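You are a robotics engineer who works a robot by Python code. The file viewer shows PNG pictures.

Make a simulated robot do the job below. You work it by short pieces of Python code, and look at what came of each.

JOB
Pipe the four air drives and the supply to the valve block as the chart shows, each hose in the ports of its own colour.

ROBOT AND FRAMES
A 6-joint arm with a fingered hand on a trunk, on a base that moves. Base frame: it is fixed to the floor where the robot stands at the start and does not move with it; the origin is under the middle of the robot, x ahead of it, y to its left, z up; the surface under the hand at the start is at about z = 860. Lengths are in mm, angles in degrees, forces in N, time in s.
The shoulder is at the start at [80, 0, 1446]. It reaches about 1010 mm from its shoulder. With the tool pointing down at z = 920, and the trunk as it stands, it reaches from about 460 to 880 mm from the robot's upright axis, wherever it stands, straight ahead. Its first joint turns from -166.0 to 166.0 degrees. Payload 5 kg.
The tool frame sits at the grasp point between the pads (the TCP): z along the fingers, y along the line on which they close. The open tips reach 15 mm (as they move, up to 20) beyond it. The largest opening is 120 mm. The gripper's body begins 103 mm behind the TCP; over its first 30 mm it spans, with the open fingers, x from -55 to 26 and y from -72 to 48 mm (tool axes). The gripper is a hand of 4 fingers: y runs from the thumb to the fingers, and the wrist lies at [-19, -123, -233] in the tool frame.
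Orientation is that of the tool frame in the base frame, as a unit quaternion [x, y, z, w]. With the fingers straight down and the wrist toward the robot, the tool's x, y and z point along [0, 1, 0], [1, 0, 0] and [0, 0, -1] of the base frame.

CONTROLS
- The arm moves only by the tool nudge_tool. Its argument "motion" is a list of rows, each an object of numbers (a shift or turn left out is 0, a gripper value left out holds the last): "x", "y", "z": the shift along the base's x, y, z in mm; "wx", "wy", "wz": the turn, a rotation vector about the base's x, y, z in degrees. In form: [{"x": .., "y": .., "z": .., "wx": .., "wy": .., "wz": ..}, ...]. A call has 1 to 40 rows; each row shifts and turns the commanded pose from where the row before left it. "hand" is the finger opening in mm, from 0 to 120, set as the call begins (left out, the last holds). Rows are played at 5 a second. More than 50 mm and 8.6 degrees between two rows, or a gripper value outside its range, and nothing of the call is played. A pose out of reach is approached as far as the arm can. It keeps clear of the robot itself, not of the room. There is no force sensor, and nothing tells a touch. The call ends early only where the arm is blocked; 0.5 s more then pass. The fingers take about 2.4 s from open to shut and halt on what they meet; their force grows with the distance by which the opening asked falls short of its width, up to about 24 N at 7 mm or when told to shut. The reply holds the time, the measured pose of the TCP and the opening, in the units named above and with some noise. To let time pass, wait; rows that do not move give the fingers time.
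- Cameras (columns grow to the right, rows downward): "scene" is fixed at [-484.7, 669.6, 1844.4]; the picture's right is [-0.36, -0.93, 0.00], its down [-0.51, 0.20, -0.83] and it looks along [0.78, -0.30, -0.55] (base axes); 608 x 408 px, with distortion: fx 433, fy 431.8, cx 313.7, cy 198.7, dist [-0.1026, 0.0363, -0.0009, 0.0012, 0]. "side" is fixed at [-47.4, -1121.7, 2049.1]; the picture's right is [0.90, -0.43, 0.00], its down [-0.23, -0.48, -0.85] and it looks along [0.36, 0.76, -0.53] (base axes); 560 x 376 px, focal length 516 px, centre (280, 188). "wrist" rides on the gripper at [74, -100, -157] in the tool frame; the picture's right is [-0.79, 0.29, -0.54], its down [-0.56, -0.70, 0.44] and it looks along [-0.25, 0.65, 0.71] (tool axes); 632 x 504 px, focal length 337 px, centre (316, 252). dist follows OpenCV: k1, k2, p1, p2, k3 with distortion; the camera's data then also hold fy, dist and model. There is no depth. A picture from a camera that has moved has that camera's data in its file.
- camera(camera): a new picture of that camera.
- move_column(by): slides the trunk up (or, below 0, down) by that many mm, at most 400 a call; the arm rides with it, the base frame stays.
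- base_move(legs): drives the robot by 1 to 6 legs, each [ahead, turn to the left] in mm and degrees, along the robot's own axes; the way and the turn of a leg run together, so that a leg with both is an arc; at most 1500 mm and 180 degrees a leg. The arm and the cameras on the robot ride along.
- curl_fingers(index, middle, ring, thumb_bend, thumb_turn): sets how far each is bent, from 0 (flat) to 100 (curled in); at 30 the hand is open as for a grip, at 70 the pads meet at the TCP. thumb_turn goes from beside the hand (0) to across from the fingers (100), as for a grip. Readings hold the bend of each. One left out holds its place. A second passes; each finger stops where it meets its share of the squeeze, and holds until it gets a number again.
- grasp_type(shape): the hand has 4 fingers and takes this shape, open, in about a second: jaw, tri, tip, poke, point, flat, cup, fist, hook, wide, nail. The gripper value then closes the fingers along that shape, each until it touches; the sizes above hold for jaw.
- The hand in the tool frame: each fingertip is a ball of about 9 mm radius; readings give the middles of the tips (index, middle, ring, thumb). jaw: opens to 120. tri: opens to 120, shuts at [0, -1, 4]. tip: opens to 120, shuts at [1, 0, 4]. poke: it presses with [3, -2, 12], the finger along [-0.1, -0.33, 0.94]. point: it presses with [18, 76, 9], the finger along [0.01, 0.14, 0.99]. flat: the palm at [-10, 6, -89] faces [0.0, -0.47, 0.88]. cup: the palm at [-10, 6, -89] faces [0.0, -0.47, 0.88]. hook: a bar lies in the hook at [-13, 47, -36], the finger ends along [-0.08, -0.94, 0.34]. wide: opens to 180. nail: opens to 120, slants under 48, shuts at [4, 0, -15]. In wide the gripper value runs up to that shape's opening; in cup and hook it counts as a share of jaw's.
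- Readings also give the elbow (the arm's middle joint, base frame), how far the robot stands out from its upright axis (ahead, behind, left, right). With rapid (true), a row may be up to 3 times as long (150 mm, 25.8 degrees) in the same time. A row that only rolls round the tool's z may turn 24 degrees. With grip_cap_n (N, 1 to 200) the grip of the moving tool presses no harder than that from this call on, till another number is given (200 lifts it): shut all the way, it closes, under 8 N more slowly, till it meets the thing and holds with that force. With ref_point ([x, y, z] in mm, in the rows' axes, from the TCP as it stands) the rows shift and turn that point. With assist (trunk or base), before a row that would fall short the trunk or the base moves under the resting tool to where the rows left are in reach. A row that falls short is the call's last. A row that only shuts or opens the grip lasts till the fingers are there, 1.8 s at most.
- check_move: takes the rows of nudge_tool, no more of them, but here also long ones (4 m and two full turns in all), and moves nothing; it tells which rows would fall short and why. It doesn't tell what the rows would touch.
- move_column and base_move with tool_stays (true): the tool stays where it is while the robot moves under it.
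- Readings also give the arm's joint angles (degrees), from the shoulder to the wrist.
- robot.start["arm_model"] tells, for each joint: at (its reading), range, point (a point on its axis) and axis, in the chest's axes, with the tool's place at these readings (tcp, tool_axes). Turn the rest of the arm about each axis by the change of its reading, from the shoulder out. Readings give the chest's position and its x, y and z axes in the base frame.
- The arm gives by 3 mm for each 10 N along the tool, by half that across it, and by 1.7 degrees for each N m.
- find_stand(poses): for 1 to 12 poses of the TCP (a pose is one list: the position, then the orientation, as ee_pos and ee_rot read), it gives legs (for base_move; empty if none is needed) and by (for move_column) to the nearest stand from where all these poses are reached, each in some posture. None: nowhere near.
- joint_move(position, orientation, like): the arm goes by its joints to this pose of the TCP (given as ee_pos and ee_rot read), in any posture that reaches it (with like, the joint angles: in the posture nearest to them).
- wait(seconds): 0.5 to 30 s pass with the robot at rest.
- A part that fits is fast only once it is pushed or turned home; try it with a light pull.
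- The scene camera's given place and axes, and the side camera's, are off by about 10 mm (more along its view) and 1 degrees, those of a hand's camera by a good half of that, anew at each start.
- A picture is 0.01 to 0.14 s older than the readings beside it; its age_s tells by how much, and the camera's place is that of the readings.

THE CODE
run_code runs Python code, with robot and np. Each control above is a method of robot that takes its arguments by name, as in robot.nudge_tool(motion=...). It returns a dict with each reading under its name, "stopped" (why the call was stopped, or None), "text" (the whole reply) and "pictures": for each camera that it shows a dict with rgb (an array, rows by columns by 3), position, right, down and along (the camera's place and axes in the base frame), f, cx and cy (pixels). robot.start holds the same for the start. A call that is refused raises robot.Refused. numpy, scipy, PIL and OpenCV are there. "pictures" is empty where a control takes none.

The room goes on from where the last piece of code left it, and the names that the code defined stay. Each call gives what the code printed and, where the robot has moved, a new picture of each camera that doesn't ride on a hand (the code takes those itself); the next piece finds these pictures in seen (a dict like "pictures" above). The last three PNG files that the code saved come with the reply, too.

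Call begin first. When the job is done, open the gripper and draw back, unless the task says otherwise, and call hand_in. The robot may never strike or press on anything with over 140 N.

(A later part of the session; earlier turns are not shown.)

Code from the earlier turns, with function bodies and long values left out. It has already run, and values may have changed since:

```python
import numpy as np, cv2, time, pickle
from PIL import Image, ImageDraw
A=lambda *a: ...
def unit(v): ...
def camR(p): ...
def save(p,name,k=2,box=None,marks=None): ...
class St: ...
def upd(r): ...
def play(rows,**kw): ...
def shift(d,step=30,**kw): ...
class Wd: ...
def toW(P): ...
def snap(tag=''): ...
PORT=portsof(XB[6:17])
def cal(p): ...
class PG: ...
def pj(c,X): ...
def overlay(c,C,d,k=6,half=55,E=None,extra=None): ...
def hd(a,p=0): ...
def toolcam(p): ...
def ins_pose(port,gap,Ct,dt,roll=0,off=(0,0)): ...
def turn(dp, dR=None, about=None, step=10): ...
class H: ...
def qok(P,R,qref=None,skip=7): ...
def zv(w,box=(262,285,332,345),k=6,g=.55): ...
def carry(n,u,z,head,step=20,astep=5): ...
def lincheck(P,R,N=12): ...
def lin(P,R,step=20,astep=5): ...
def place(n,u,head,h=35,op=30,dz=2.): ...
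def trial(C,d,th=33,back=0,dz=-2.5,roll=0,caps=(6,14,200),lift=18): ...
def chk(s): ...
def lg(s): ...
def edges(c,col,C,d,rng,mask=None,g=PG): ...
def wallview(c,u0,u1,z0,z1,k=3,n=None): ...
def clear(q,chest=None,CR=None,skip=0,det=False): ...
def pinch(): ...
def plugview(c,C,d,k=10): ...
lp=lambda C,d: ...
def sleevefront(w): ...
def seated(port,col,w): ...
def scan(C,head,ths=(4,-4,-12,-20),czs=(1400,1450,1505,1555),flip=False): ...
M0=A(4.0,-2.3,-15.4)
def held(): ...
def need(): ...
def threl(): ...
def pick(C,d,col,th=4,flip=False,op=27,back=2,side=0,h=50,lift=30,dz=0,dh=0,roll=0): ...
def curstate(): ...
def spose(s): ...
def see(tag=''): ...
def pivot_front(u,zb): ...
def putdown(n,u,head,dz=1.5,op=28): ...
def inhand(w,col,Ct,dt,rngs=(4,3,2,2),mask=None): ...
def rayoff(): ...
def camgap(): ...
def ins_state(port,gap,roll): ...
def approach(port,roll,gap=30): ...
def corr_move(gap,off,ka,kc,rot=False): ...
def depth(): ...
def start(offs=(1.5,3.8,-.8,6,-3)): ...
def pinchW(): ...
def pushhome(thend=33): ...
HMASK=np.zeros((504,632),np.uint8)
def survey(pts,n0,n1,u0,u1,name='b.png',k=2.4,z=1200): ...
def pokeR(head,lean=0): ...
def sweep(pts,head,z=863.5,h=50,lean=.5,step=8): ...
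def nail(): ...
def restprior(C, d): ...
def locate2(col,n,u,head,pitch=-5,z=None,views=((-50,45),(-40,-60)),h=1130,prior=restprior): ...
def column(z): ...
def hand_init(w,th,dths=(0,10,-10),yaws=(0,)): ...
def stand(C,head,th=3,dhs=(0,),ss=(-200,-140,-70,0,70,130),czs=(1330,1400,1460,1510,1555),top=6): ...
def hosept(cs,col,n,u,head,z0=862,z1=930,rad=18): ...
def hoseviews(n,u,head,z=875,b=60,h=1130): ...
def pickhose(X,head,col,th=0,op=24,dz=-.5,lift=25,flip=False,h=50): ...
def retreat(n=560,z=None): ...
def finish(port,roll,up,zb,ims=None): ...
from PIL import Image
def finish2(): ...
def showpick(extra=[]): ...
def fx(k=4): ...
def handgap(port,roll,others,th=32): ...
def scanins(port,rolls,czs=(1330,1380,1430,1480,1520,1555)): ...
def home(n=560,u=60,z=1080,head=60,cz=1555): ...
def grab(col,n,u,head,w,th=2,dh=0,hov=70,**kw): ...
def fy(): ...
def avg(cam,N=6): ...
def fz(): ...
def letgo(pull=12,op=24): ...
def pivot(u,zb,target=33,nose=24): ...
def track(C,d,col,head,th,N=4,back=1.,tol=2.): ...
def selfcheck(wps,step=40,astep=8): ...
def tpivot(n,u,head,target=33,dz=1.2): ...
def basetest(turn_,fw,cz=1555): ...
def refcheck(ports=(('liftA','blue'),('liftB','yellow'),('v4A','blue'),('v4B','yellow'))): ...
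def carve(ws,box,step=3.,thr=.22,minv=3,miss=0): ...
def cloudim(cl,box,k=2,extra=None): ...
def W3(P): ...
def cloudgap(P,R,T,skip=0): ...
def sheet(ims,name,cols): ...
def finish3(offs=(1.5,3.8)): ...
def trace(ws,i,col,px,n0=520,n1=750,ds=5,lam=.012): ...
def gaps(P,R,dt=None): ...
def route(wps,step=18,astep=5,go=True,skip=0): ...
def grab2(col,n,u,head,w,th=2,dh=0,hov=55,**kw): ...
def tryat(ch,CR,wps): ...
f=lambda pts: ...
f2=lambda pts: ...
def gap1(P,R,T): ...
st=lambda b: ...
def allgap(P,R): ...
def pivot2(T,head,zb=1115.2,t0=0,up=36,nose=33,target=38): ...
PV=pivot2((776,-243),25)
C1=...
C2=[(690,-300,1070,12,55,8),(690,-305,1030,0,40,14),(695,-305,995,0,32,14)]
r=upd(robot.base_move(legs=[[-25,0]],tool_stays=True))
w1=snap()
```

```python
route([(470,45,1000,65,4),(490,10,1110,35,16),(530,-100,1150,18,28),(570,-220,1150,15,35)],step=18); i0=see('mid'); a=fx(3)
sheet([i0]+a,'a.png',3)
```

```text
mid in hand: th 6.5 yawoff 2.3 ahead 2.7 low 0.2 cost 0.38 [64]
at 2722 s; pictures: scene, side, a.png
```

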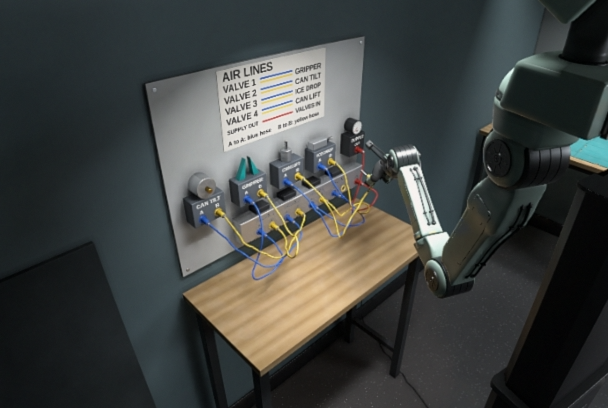

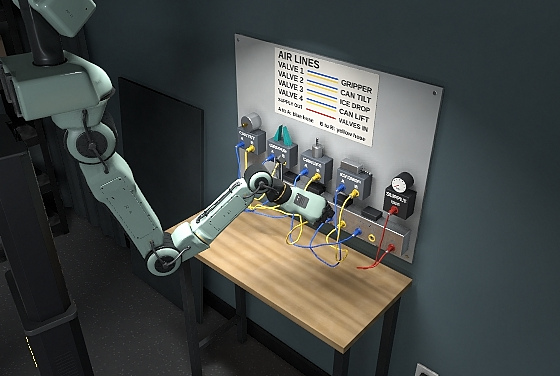

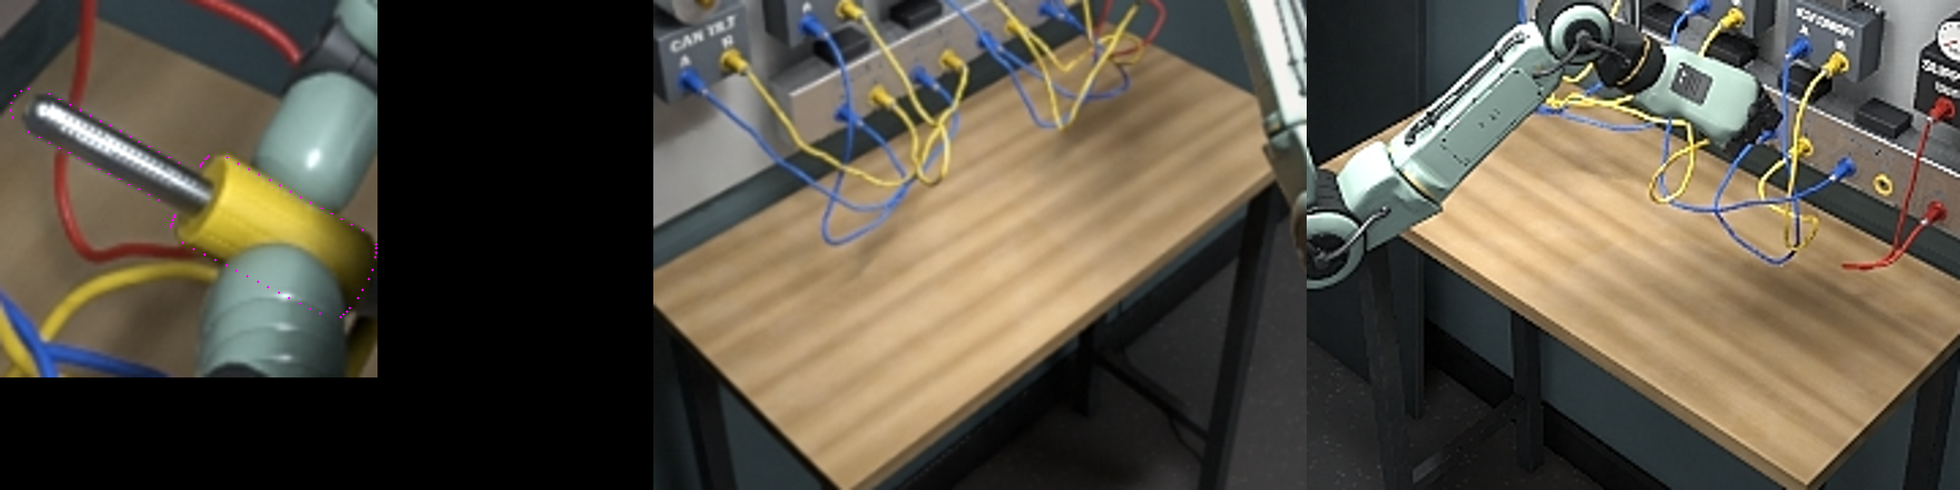

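```python
route([(630,-305,1130,20,38),(680,-300,1095,25,38),PV[0][0]],step=16); w0=snap(); need()
route([PV[0][1]],step=10); w1=snap(); need(); print(curstate())
sheet([save(w0,None,1),save(w1,None,1),zv(w1,(180,200,400,380),2.8,.7)],'a.png',3)
```

```text
[ 744.55 -256.54 1084.19   25.06   35.98    0.06]
at 2727 s; pictures: scene, side, a.png
```

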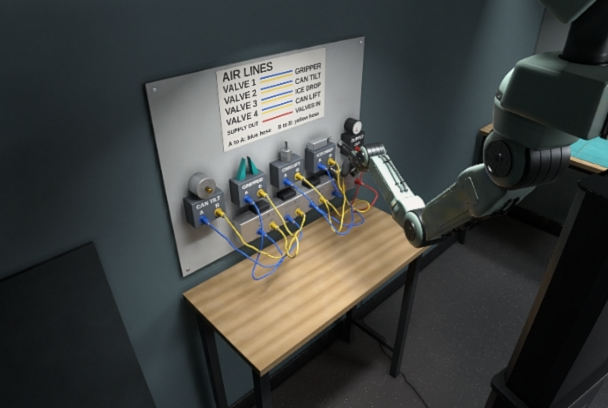

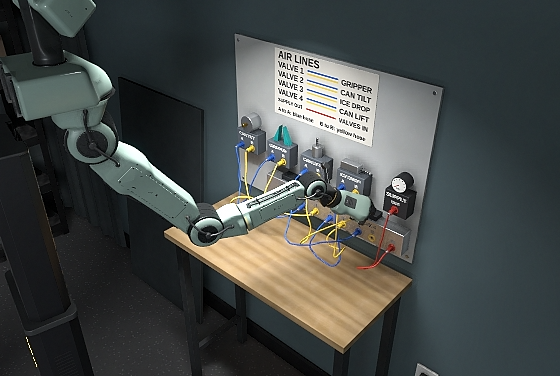

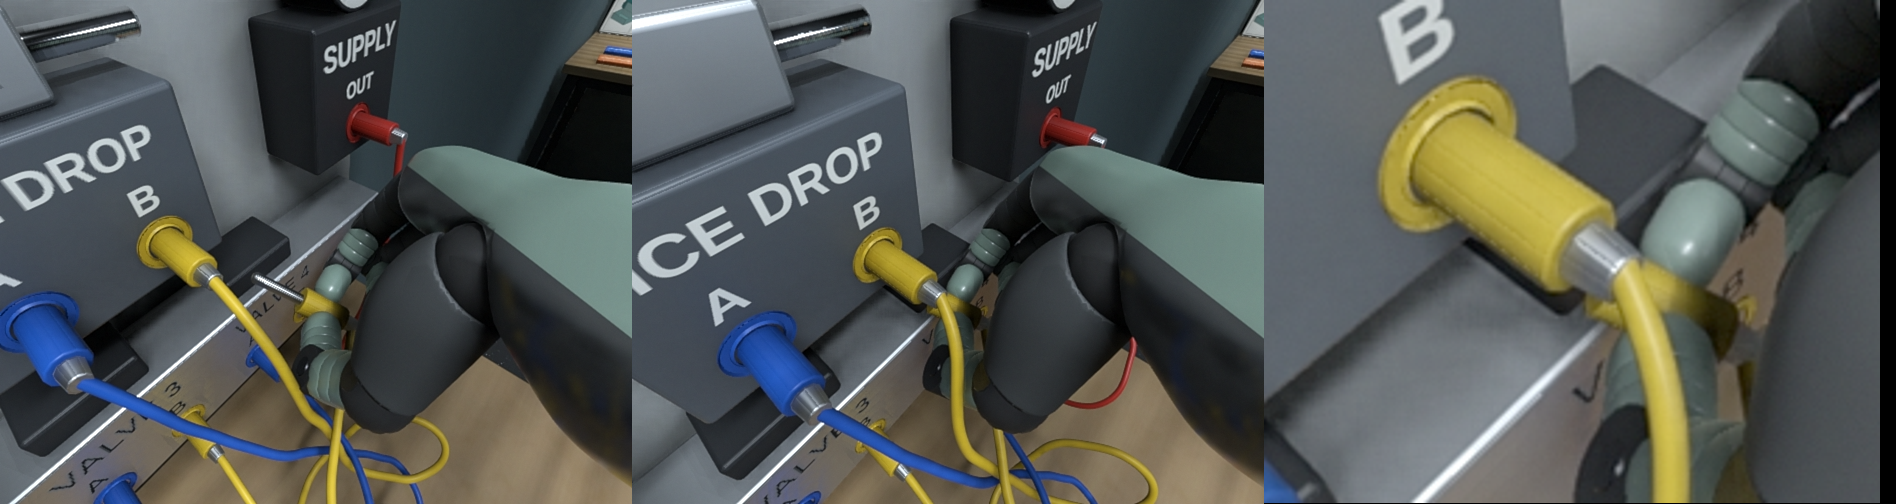

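```python
route(PV[1],step=5,astep=4); w2=snap(); need()
route(PV[2],step=12); route([(692,-298,1078,18,66,3)],step=12); w3=snap(); need(); hand_init(w3,33); print(curstate())
sheet([save(w2,None,1),save(w3,None,1),overlay(toolcam(w3),H.C,H.d,4,52)],'a.png',3)
```

```text
in hand: th 25.4 yawoff -2.4 ahead 1.1 low 3.9 cost 0.48 [69]
[ 691.77 -296.85 1076.03   18.07   65.97    3.09]
at 2734 s; pictures: scene, side, a.png
```

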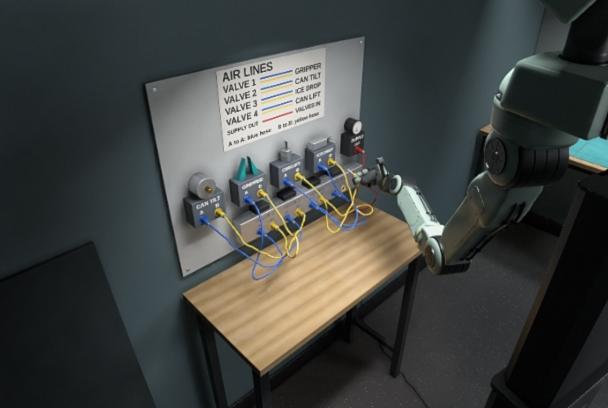

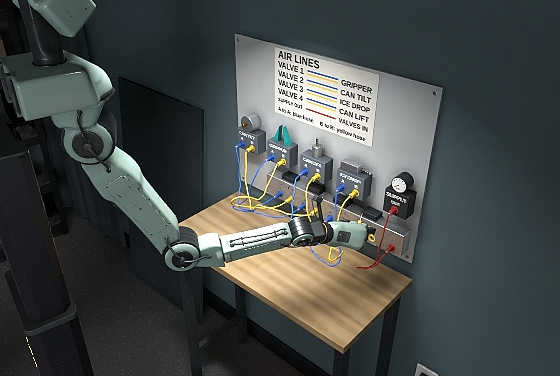

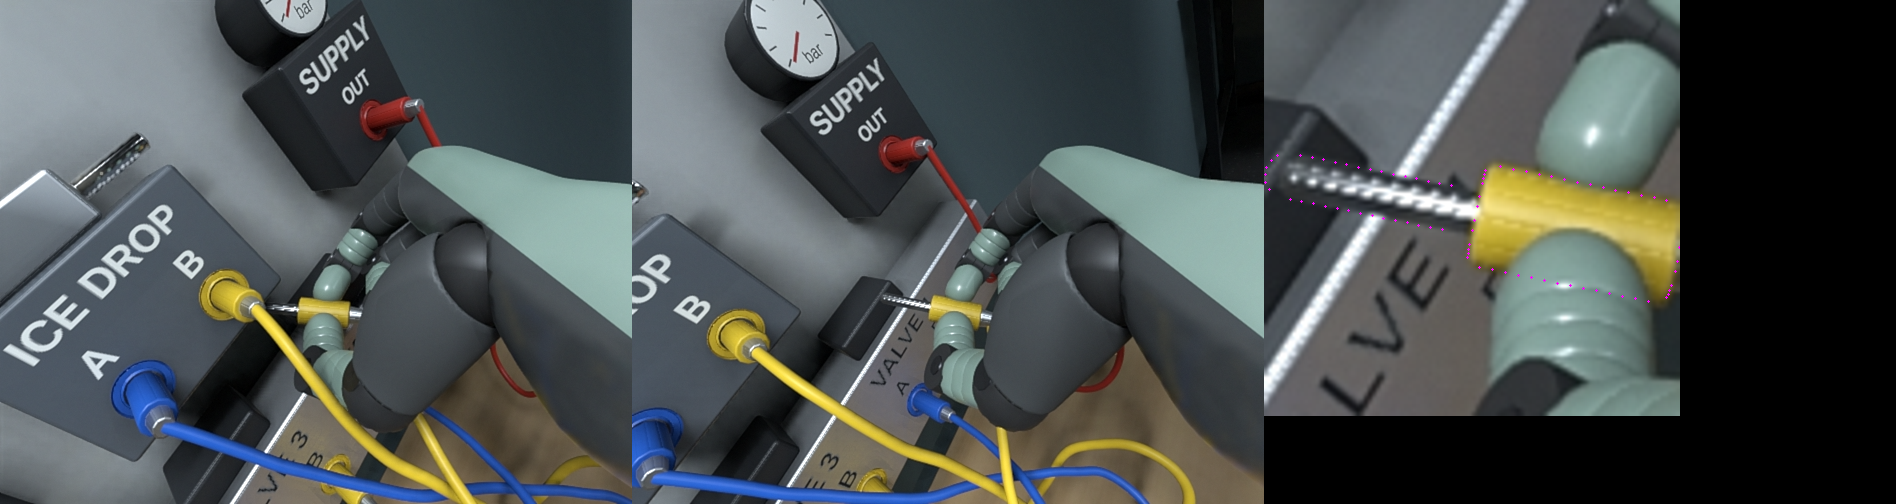

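```python
route([(690,-305,1055,0,42,14),(697,-307,1000,0,33,14)],step=12,astep=5); w=snap(); need(); hand_init(w,32); i0=overlay(toolcam(w),H.C,H.d,4,52)
sheet([i0,save(w,None,1)]+fy()[1:],'a.png',3)
```

```text
in hand: th 34.0 yawoff 3.7 ahead 1.5 low 3.7 cost 0.27 [69]
at 2737 s; pictures: scene, side, a.png
```

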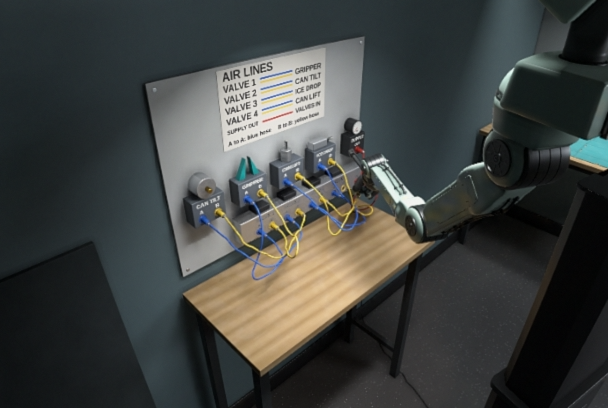

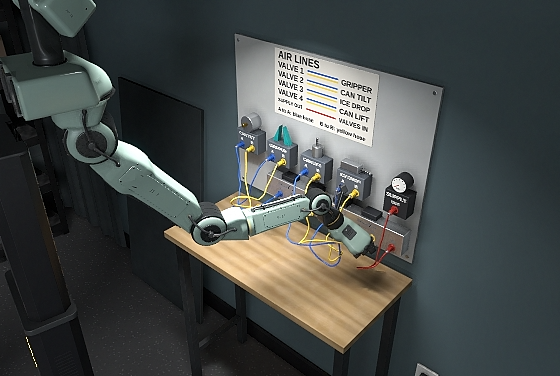

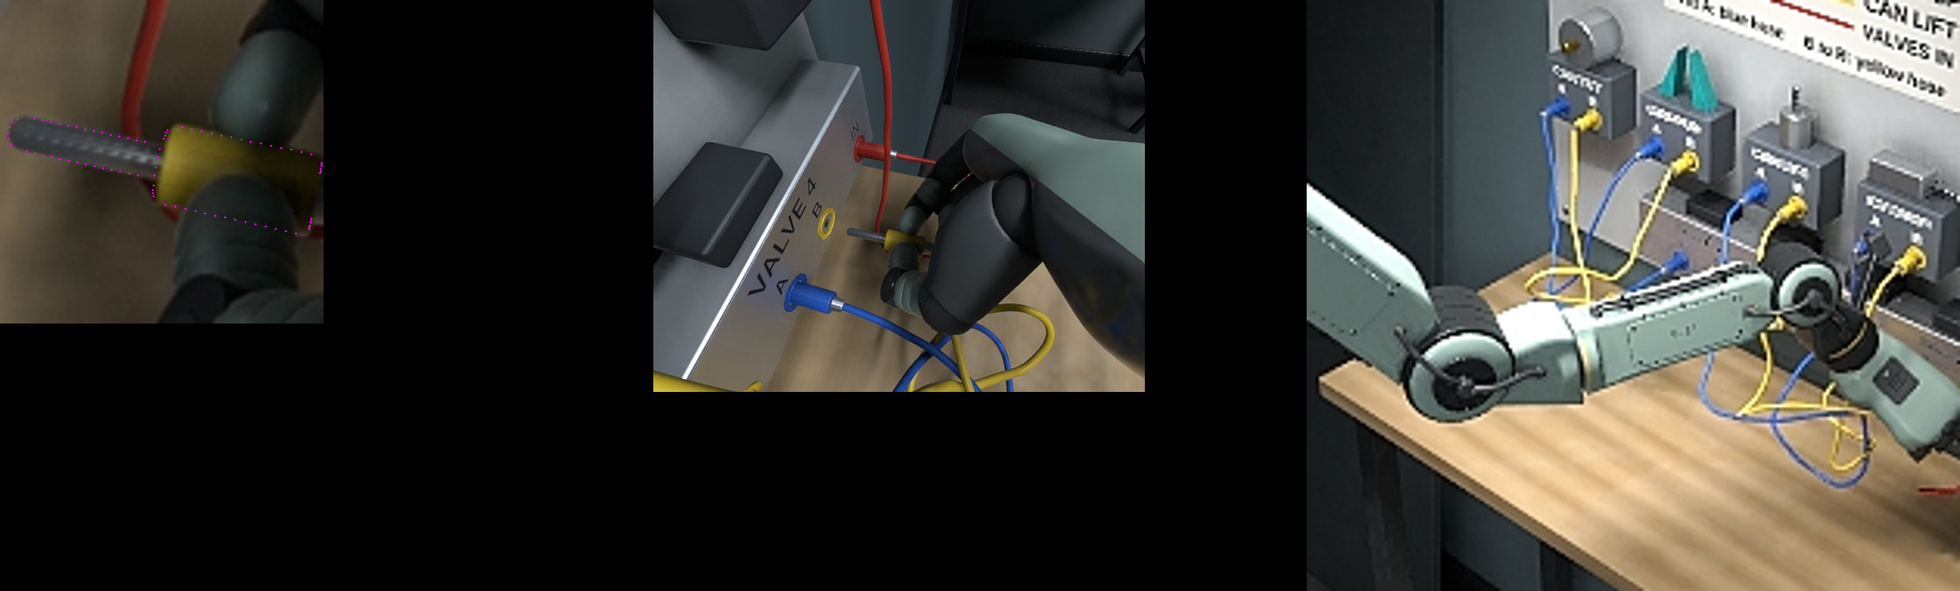

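```python
def letgo(pull=12,op=22):
    turn(-Wd.n*pull,step=6); w=snap(); im=[zv(w,(250,262,370,352),3.6,.55)]
    turn(Wd.n*3); play([{}],hand=op); upd(robot.wait(seconds=.7)); w=snap(); im.append(zv(w,(250,262,370,352),3.6,.55))
    up=-(St.R@A(0,0,1)); up=unit(up-Wd.n*(up@Wd.n))
    shift(up*20-Wd.n*8,step=11); shift(up*14-Wd.n*26,step=15); H.w=snap(); im.append(zv(H.w,(205,272,325,362),3.6,.55)); shift(up*25-Wd.n*30,step=20)
    letgo.im=im
im=approach('v4B',14,gap=22); print(curstate(),St.q.round())
ok=finish3((1.5,-1.0)); print(curstate(),St.q.round())
```

```text
front in hand: th 34.4 yawoff 3.9 ahead 1.6 low 3.8 cost 0.29 [69]
[ 706.   -309.46  995.29   -1.83   33.08   14.79] [ 14.  34.   0.  59. -14. -58.  85.]
off 1.5 th 31.1 e [-2.88 -0.11 -0.13] along 0.2 clear 42 depth 6.4 pushed -0.5 turned 7.1
a [-26.73  -1.09   4.83] clr 25; 5 [-24.26  -1.43   4.92] clr 23; 5 [-21.94  -2.1    4.12] clr 20; 5 [-12.31  -1.31   5.24] clr 12; last [-10.3   -1.85   5.03] clr 8; extra 15
[ 688.93 -320.65 1051.9    -3.53   31.41   14.29] [ 15.  34.   0.  70. -14. -70.  82.]
at 2759 s; pictures: scene, side, a.png
```

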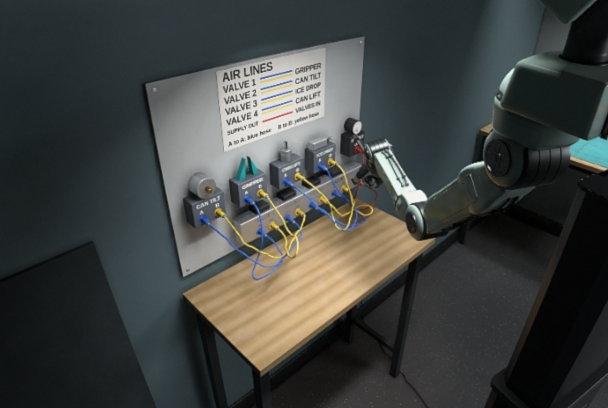

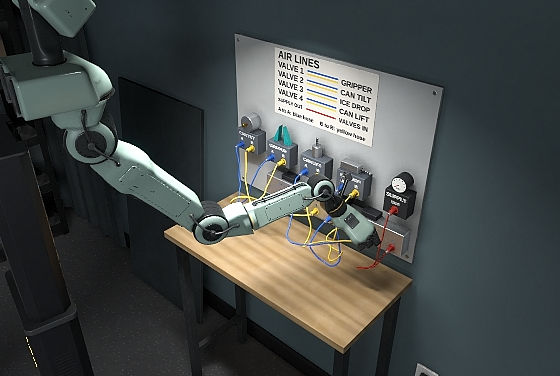

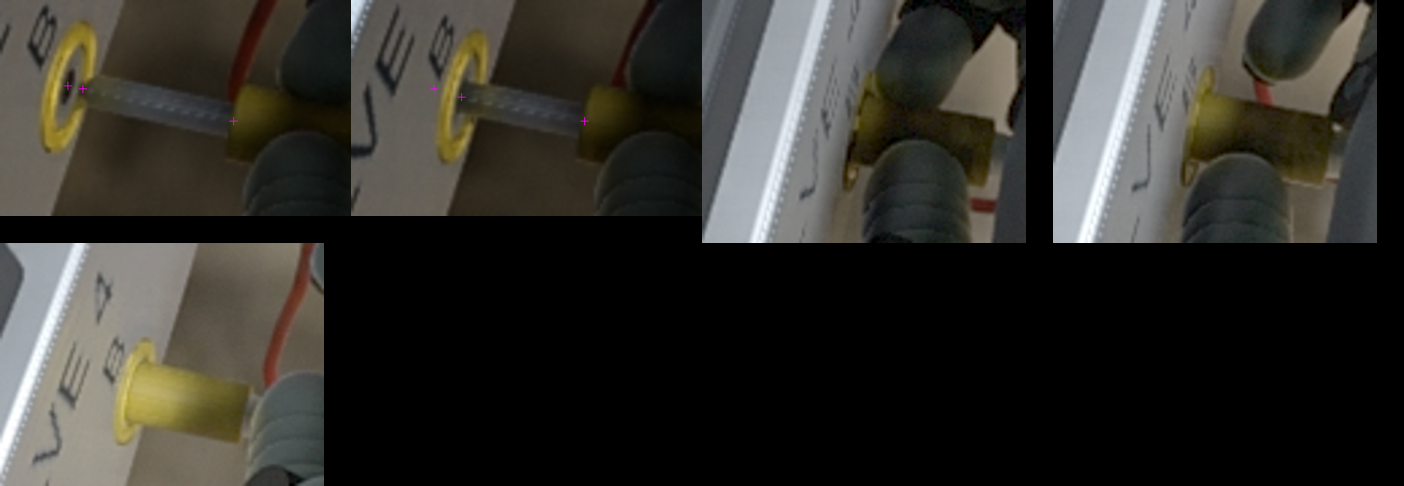

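```python
route([(660,-325,1110,0,36,12),(645,-330,1190,0,38,5)],step=15); a=fx(3)[1]; column(1555)
INS=[]
for wp in [(650,-380,1200,10,38),(650,-290,1205,5,38),(650,-190,1205,5,40),(650,-90,1205,5,42),(650,10,1205,8,42),(650,110,1205,10,44),(640,210,1205,15,46)]:
    try: route([wp],step=25,astep=7); upd(robot.wait(seconds=.5)); INS.append(snap())
    except Exception as e: print(wp,str(e)[:150])
sheet([save(w,None,1) for w in INS[:6]],'a.png',3)
```

```text
at 2779 s; pictures: scene, side, a.png
```

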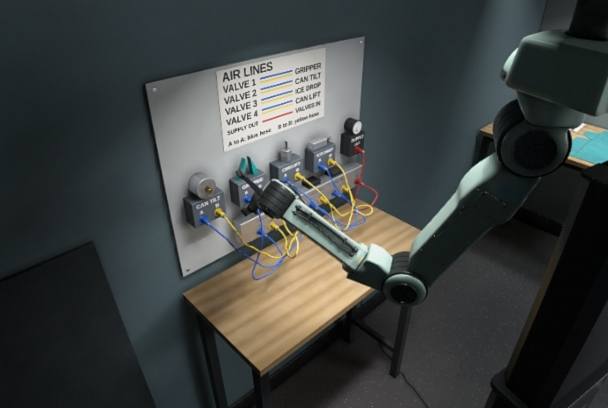

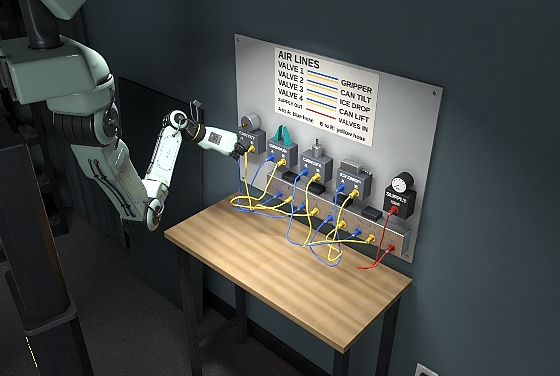

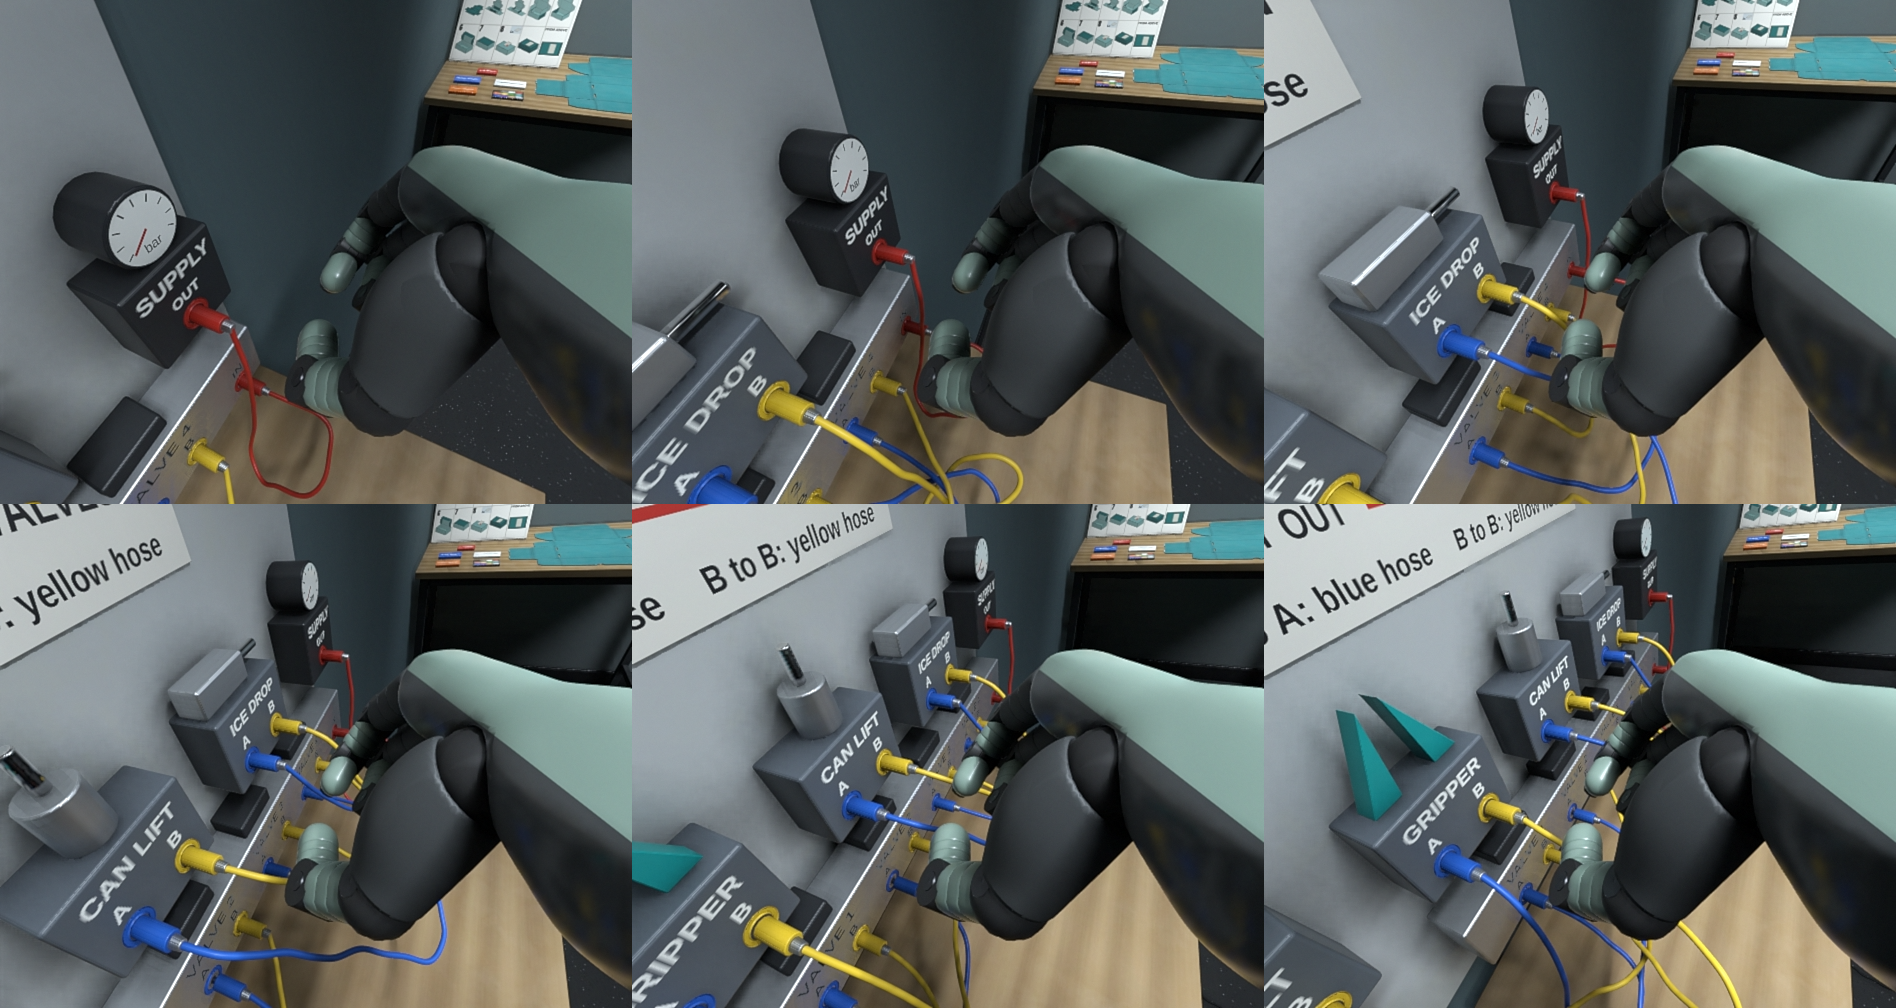

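```python
lib=r'''
def axview(w,port,k=6):
    c=cal(w); P=PORT[port]; v=P-c['position']; s=unit(np.cross(Wd.n,v)); t=np.arange(-12,46,1/k); o=np.arange(-15,15,1/k); T,O=np.meshgrid(t,o)
    uv=pj(c,(P-T[...,None]*Wd.n+O[...,None]*s).reshape(-1,3)).reshape(*T.shape,2).astype(np.float32)
    a=cv2.remap(c['rgb'],uv[...,0],uv[...,1],cv2.INTER_CUBIC); a=(255*(a/255.)**.7).astype(np.uint8); im=Image.fromarray(a); d=ImageDraw.Draw(im)
    for x in (0,28):
        for y0,y1 in ((-15,-8),(8,15)): d.line([(x+12)*k,(y0+15)*k,(x+12)*k,(y1+15)*k],fill=(255,0,255))
    d.text((2,2),'%s %.0fmm %.0fdeg'%(port,np.linalg.norm(v),np.degrees(np.arcsin(unit(v)@Wd.n))),fill=(255,255,255)); return im
def bestviews(ws,port,N=1):
    o=[]
    for w in ws:
        c=cal(w); X=PORT[port]-np.array([-8,0,14,28,38])[:,None]*Wd.n
        if (((X-c['position'])@camR(c))[:,2]<30).any(): continue
        uv=pj(c,X)
        if (uv[:,0]<12).any() or (uv[:,0]>620).any() or (uv[:,1]<12).any() or (uv[:,1]>492).any(): continue
        if HMASK[uv[:,1].astype(int),uv[:,0].astype(int)].any(): continue
        v=PORT[port]-c['position']; o.append((np.linalg.norm(uv[1]-uv[3])*(1-.5*(unit(v)@Wd.n)),len(o),w))
    o.sort(key=lambda x:-x[0]); return [x[2] for x in o[:N]]
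'''
open('lib22.py','a').write(lib); exec(lib)
ims=[]
for p in PORT:
    b=bestviews(INS,p); ims.append(axview(b[0],p) if b else Image.new('RGB',(348,180)))
sheet(ims,'a.png',5); print(list(PORT))
```

```text
['tiltA', 'tiltB', 'gripA', 'gripB', 'liftA', 'liftB', 'iceA', 'iceB', 'v1A', 'v1B', 'v2A', 'v2B', 'v3A', 'v3B', 'v4A', 'v4B', 'IN', 'OUT']
at 2779 s; pictures: a.png
```

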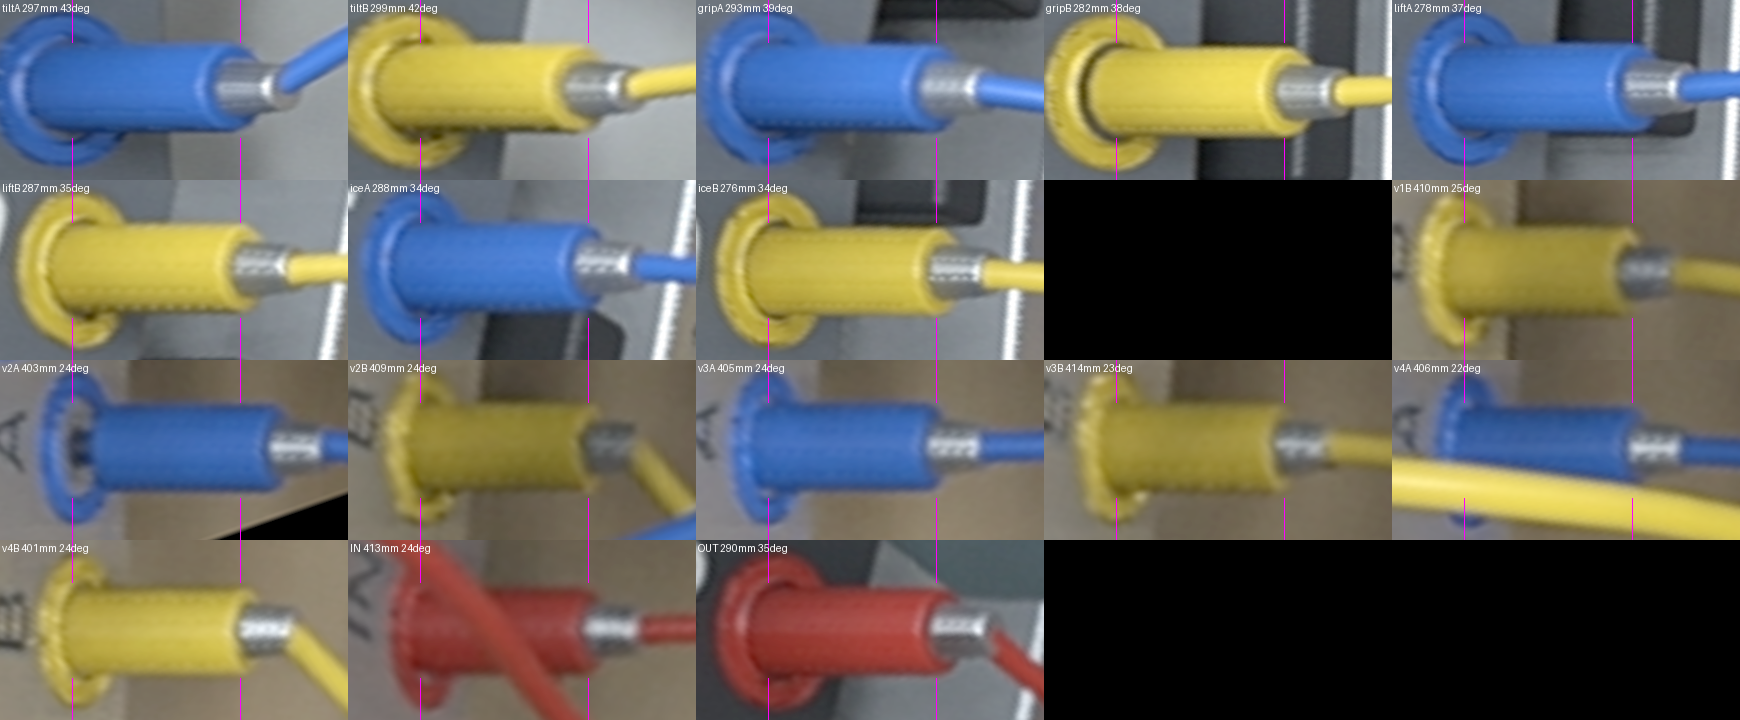

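```python
VS=[]
for wp in [(540,210,1170,30,35),(490,130,1100,45,20),(480,20,1080,65,18),(480,-90,1090,75,20)]:
    route([wp],step=25,astep=7); upd(robot.wait(seconds=.5)); VS.append(snap())
sheet([save(w,None,1) for w in (VS[0],VS[1],VS[3])],'a.png',3); save(VS[2],'b.png',2.5)
```

```text
at 2790 s; pictures: scene, side, a.png, b.png
```

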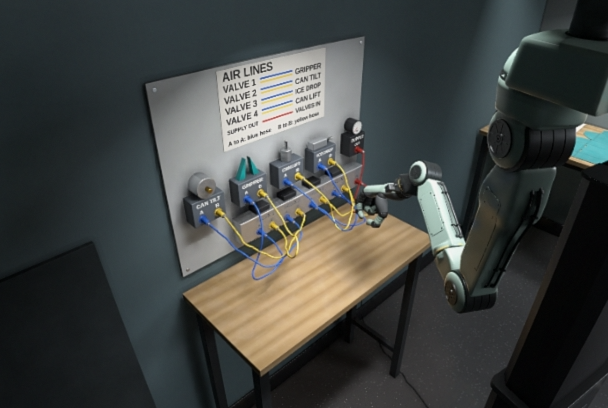

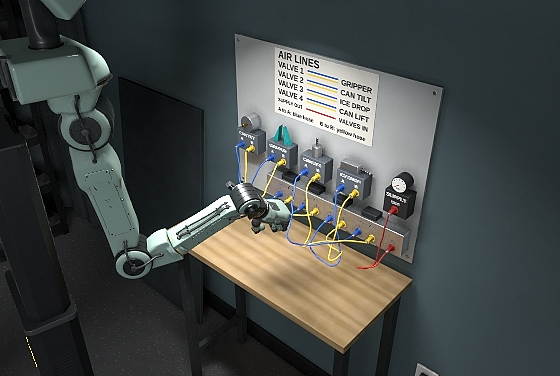

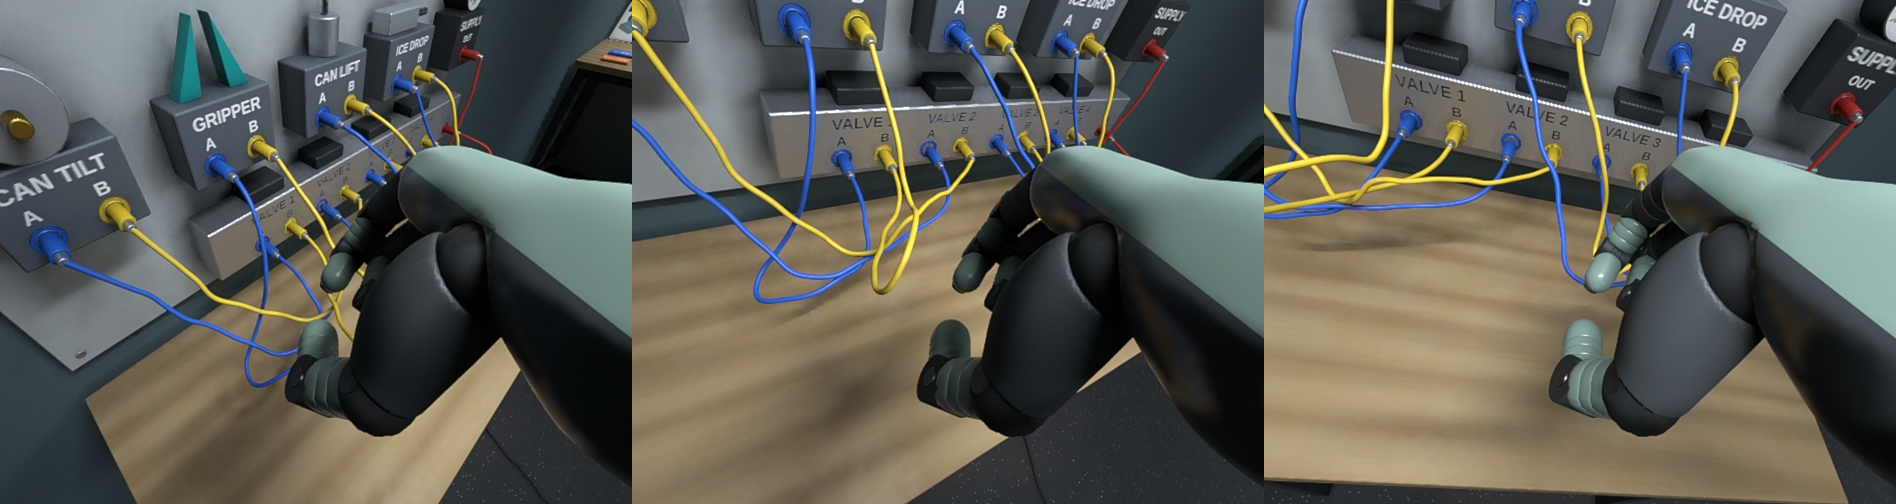

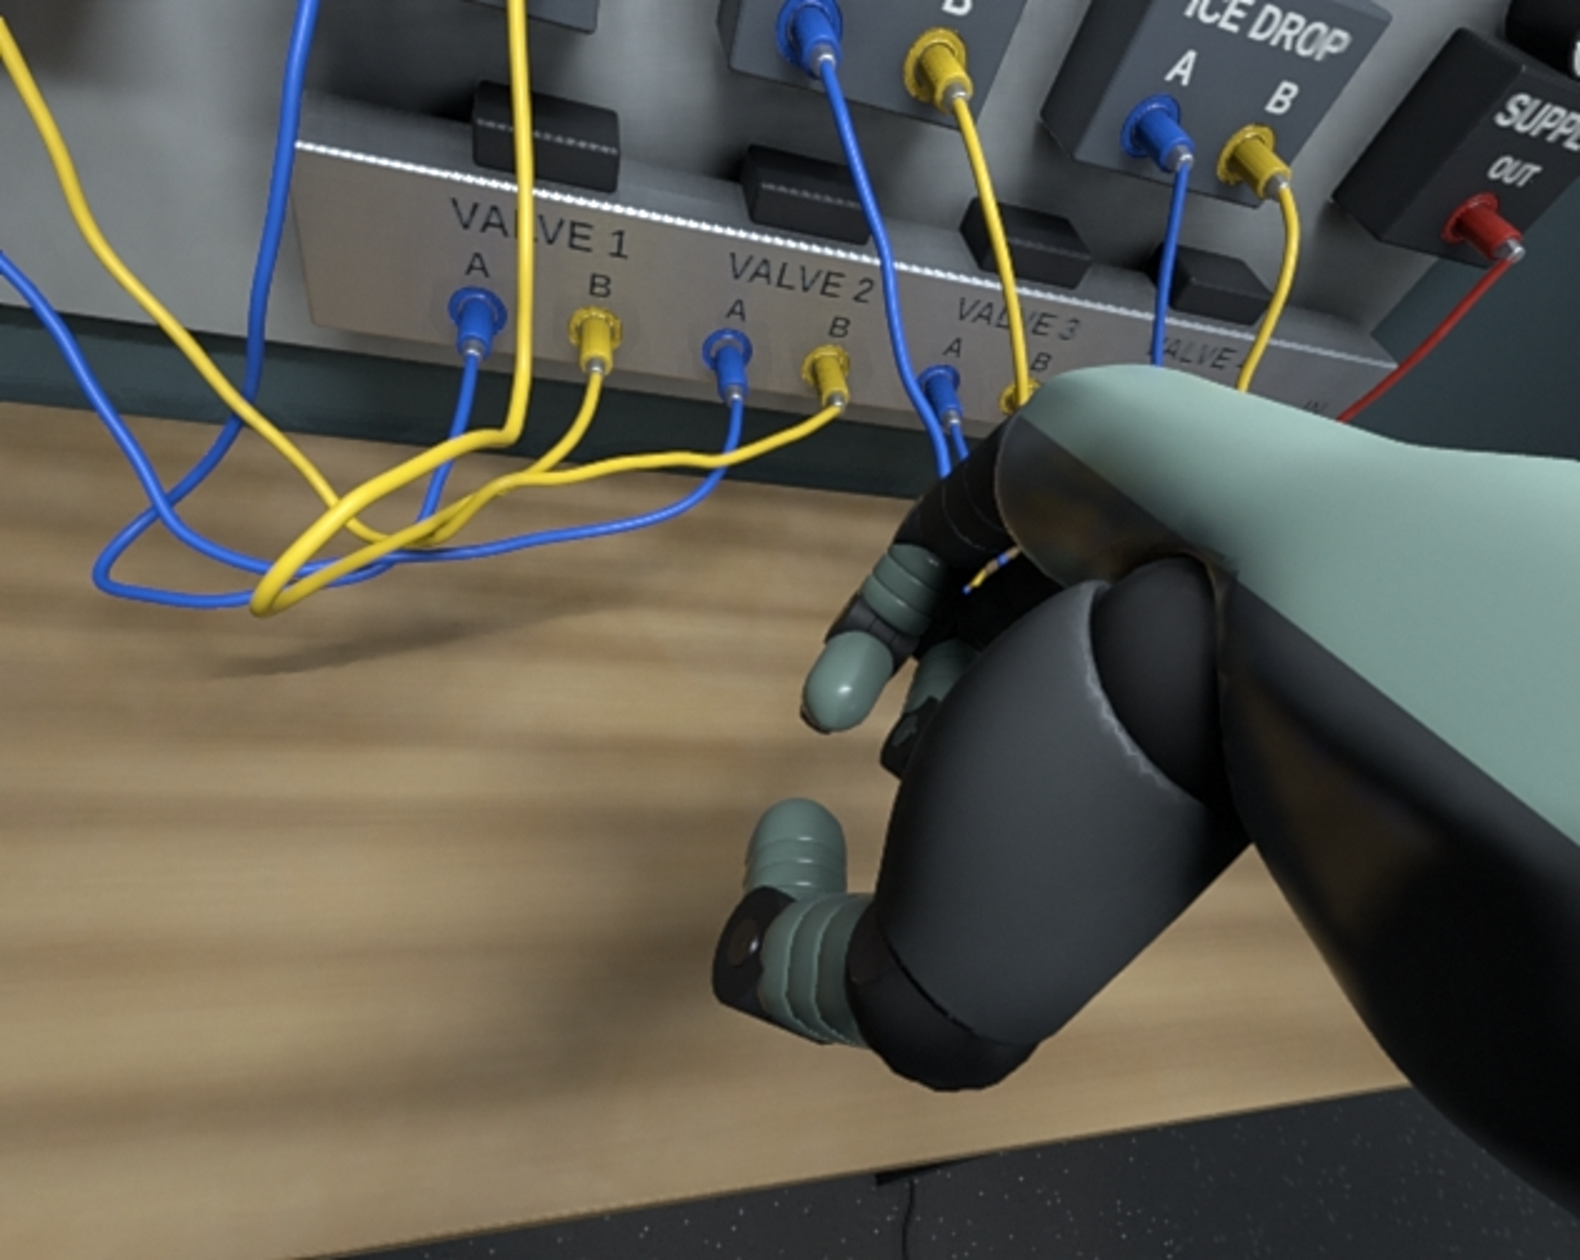

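```python
VV=VS+[INS[4],INS[5],INS[6]]
g=lambda pts:A(*pts)/2.5
GY=trace(VV,2,'y',g([(516,8),(523,150),(525,300),(519,400),(510,435),(460,445),(400,478),(340,515),(285,570),(260,607),(300,590),(360,558),(440,520),(490,490),(545,465),(585,425),(597,378)]),n0=510,n1=745)
Y2=trace(VV,2,'y',g([(835,408),(780,438),(725,460),(650,461),(570,475),(510,484)]),n0=560,n1=745)
B3=trace(VV,2,'b',g([(736,405),(730,450),(705,492),(660,518),(560,535),(470,551),(400,557)]),n0=560,n1=745)
B1=trace(VV,3,'b',A(*[(1519,28),(1527,90),(1538,130),(1553,165),(1560,210),(1565,265),(1580,283)])-[1264,0],n0=560,n1=745)
Y1=trace(VV,3,'y',A(*[(1579,42),(1588,90),(1600,140),(1606,190),(1600,235),(1594,255)])-[1264,0],n0=540,n1=745)
HS=dict(GY=GY,Y2=Y2,B3=B3,B1=B1,Y1=Y1)
for k,h in HS.items(): print(k,len(h)*4,[tuple(int(v) for v in p) for p in toW(h[::7])])
ims=[]
for w in (VS[1],VS[3],INS[5]):
    c=cal(w); im=save(w,None,1); d=ImageDraw.Draw(im)
    for p in pj(c,np.vstack(list(HS.values()))[::2]): d.point(tuple(p),fill=(255,0,255)); d.point(tuple(p+1),fill=(255,0,255))
    ims.append(im)
sheet(ims,'b.png',3)
sheet([axview(w,p) for p in ('v1A','v1B','gripB','gripA') for w in bestviews(VV+INS[:4],p,2)],'a.png',4)
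```

```text
GY 468 [(719, 95, 1128), (703, 90, 1107), (683, 89, 1088), (666, 87, 1067), (651, 87, 1044), (625, 89, 1041), (601, 97, 1054), (579, 111, 1062), (557, 128, 1059), (547, 144, 1042), (564, 146, 1021), (587, 136, 1008), (609, 123, 998), (631, 108, 991), (653, 90, 987), (675, 73, 984), (700, 61, 987)]
Y2 184 [(724, -60, 991), (710, -36, 990), (693, -14, 987), (678, 7, 993), (666, 32, 998), (651, 55, 1004), (653, 76, 995)]
B3 188 [(713, -8, 993), (687, -1, 984), (666, 14, 978), (654, 38, 972), (647, 65, 969), (635, 90, 972), (637, 112, 962)]
B1 256 [(715, -13, 1133), (694, -20, 1117), (673, -32, 1102), (659, -42, 1081), (641, -54, 1063), (623, -68, 1047), (602, -75, 1033), (595, -84, 1008), (588, -93, 982), (589, -110, 961)]
Y1 228 [(725, -66, 1131), (701, -71, 1119), (683, -84, 1102), (671, -97, 1081), (662, -109, 1058), (668, -121, 1033), (658, -127, 1009), (648, -128, 983), (634, -130, 959)]
at 2790 s; pictures: b.png, a.png
```

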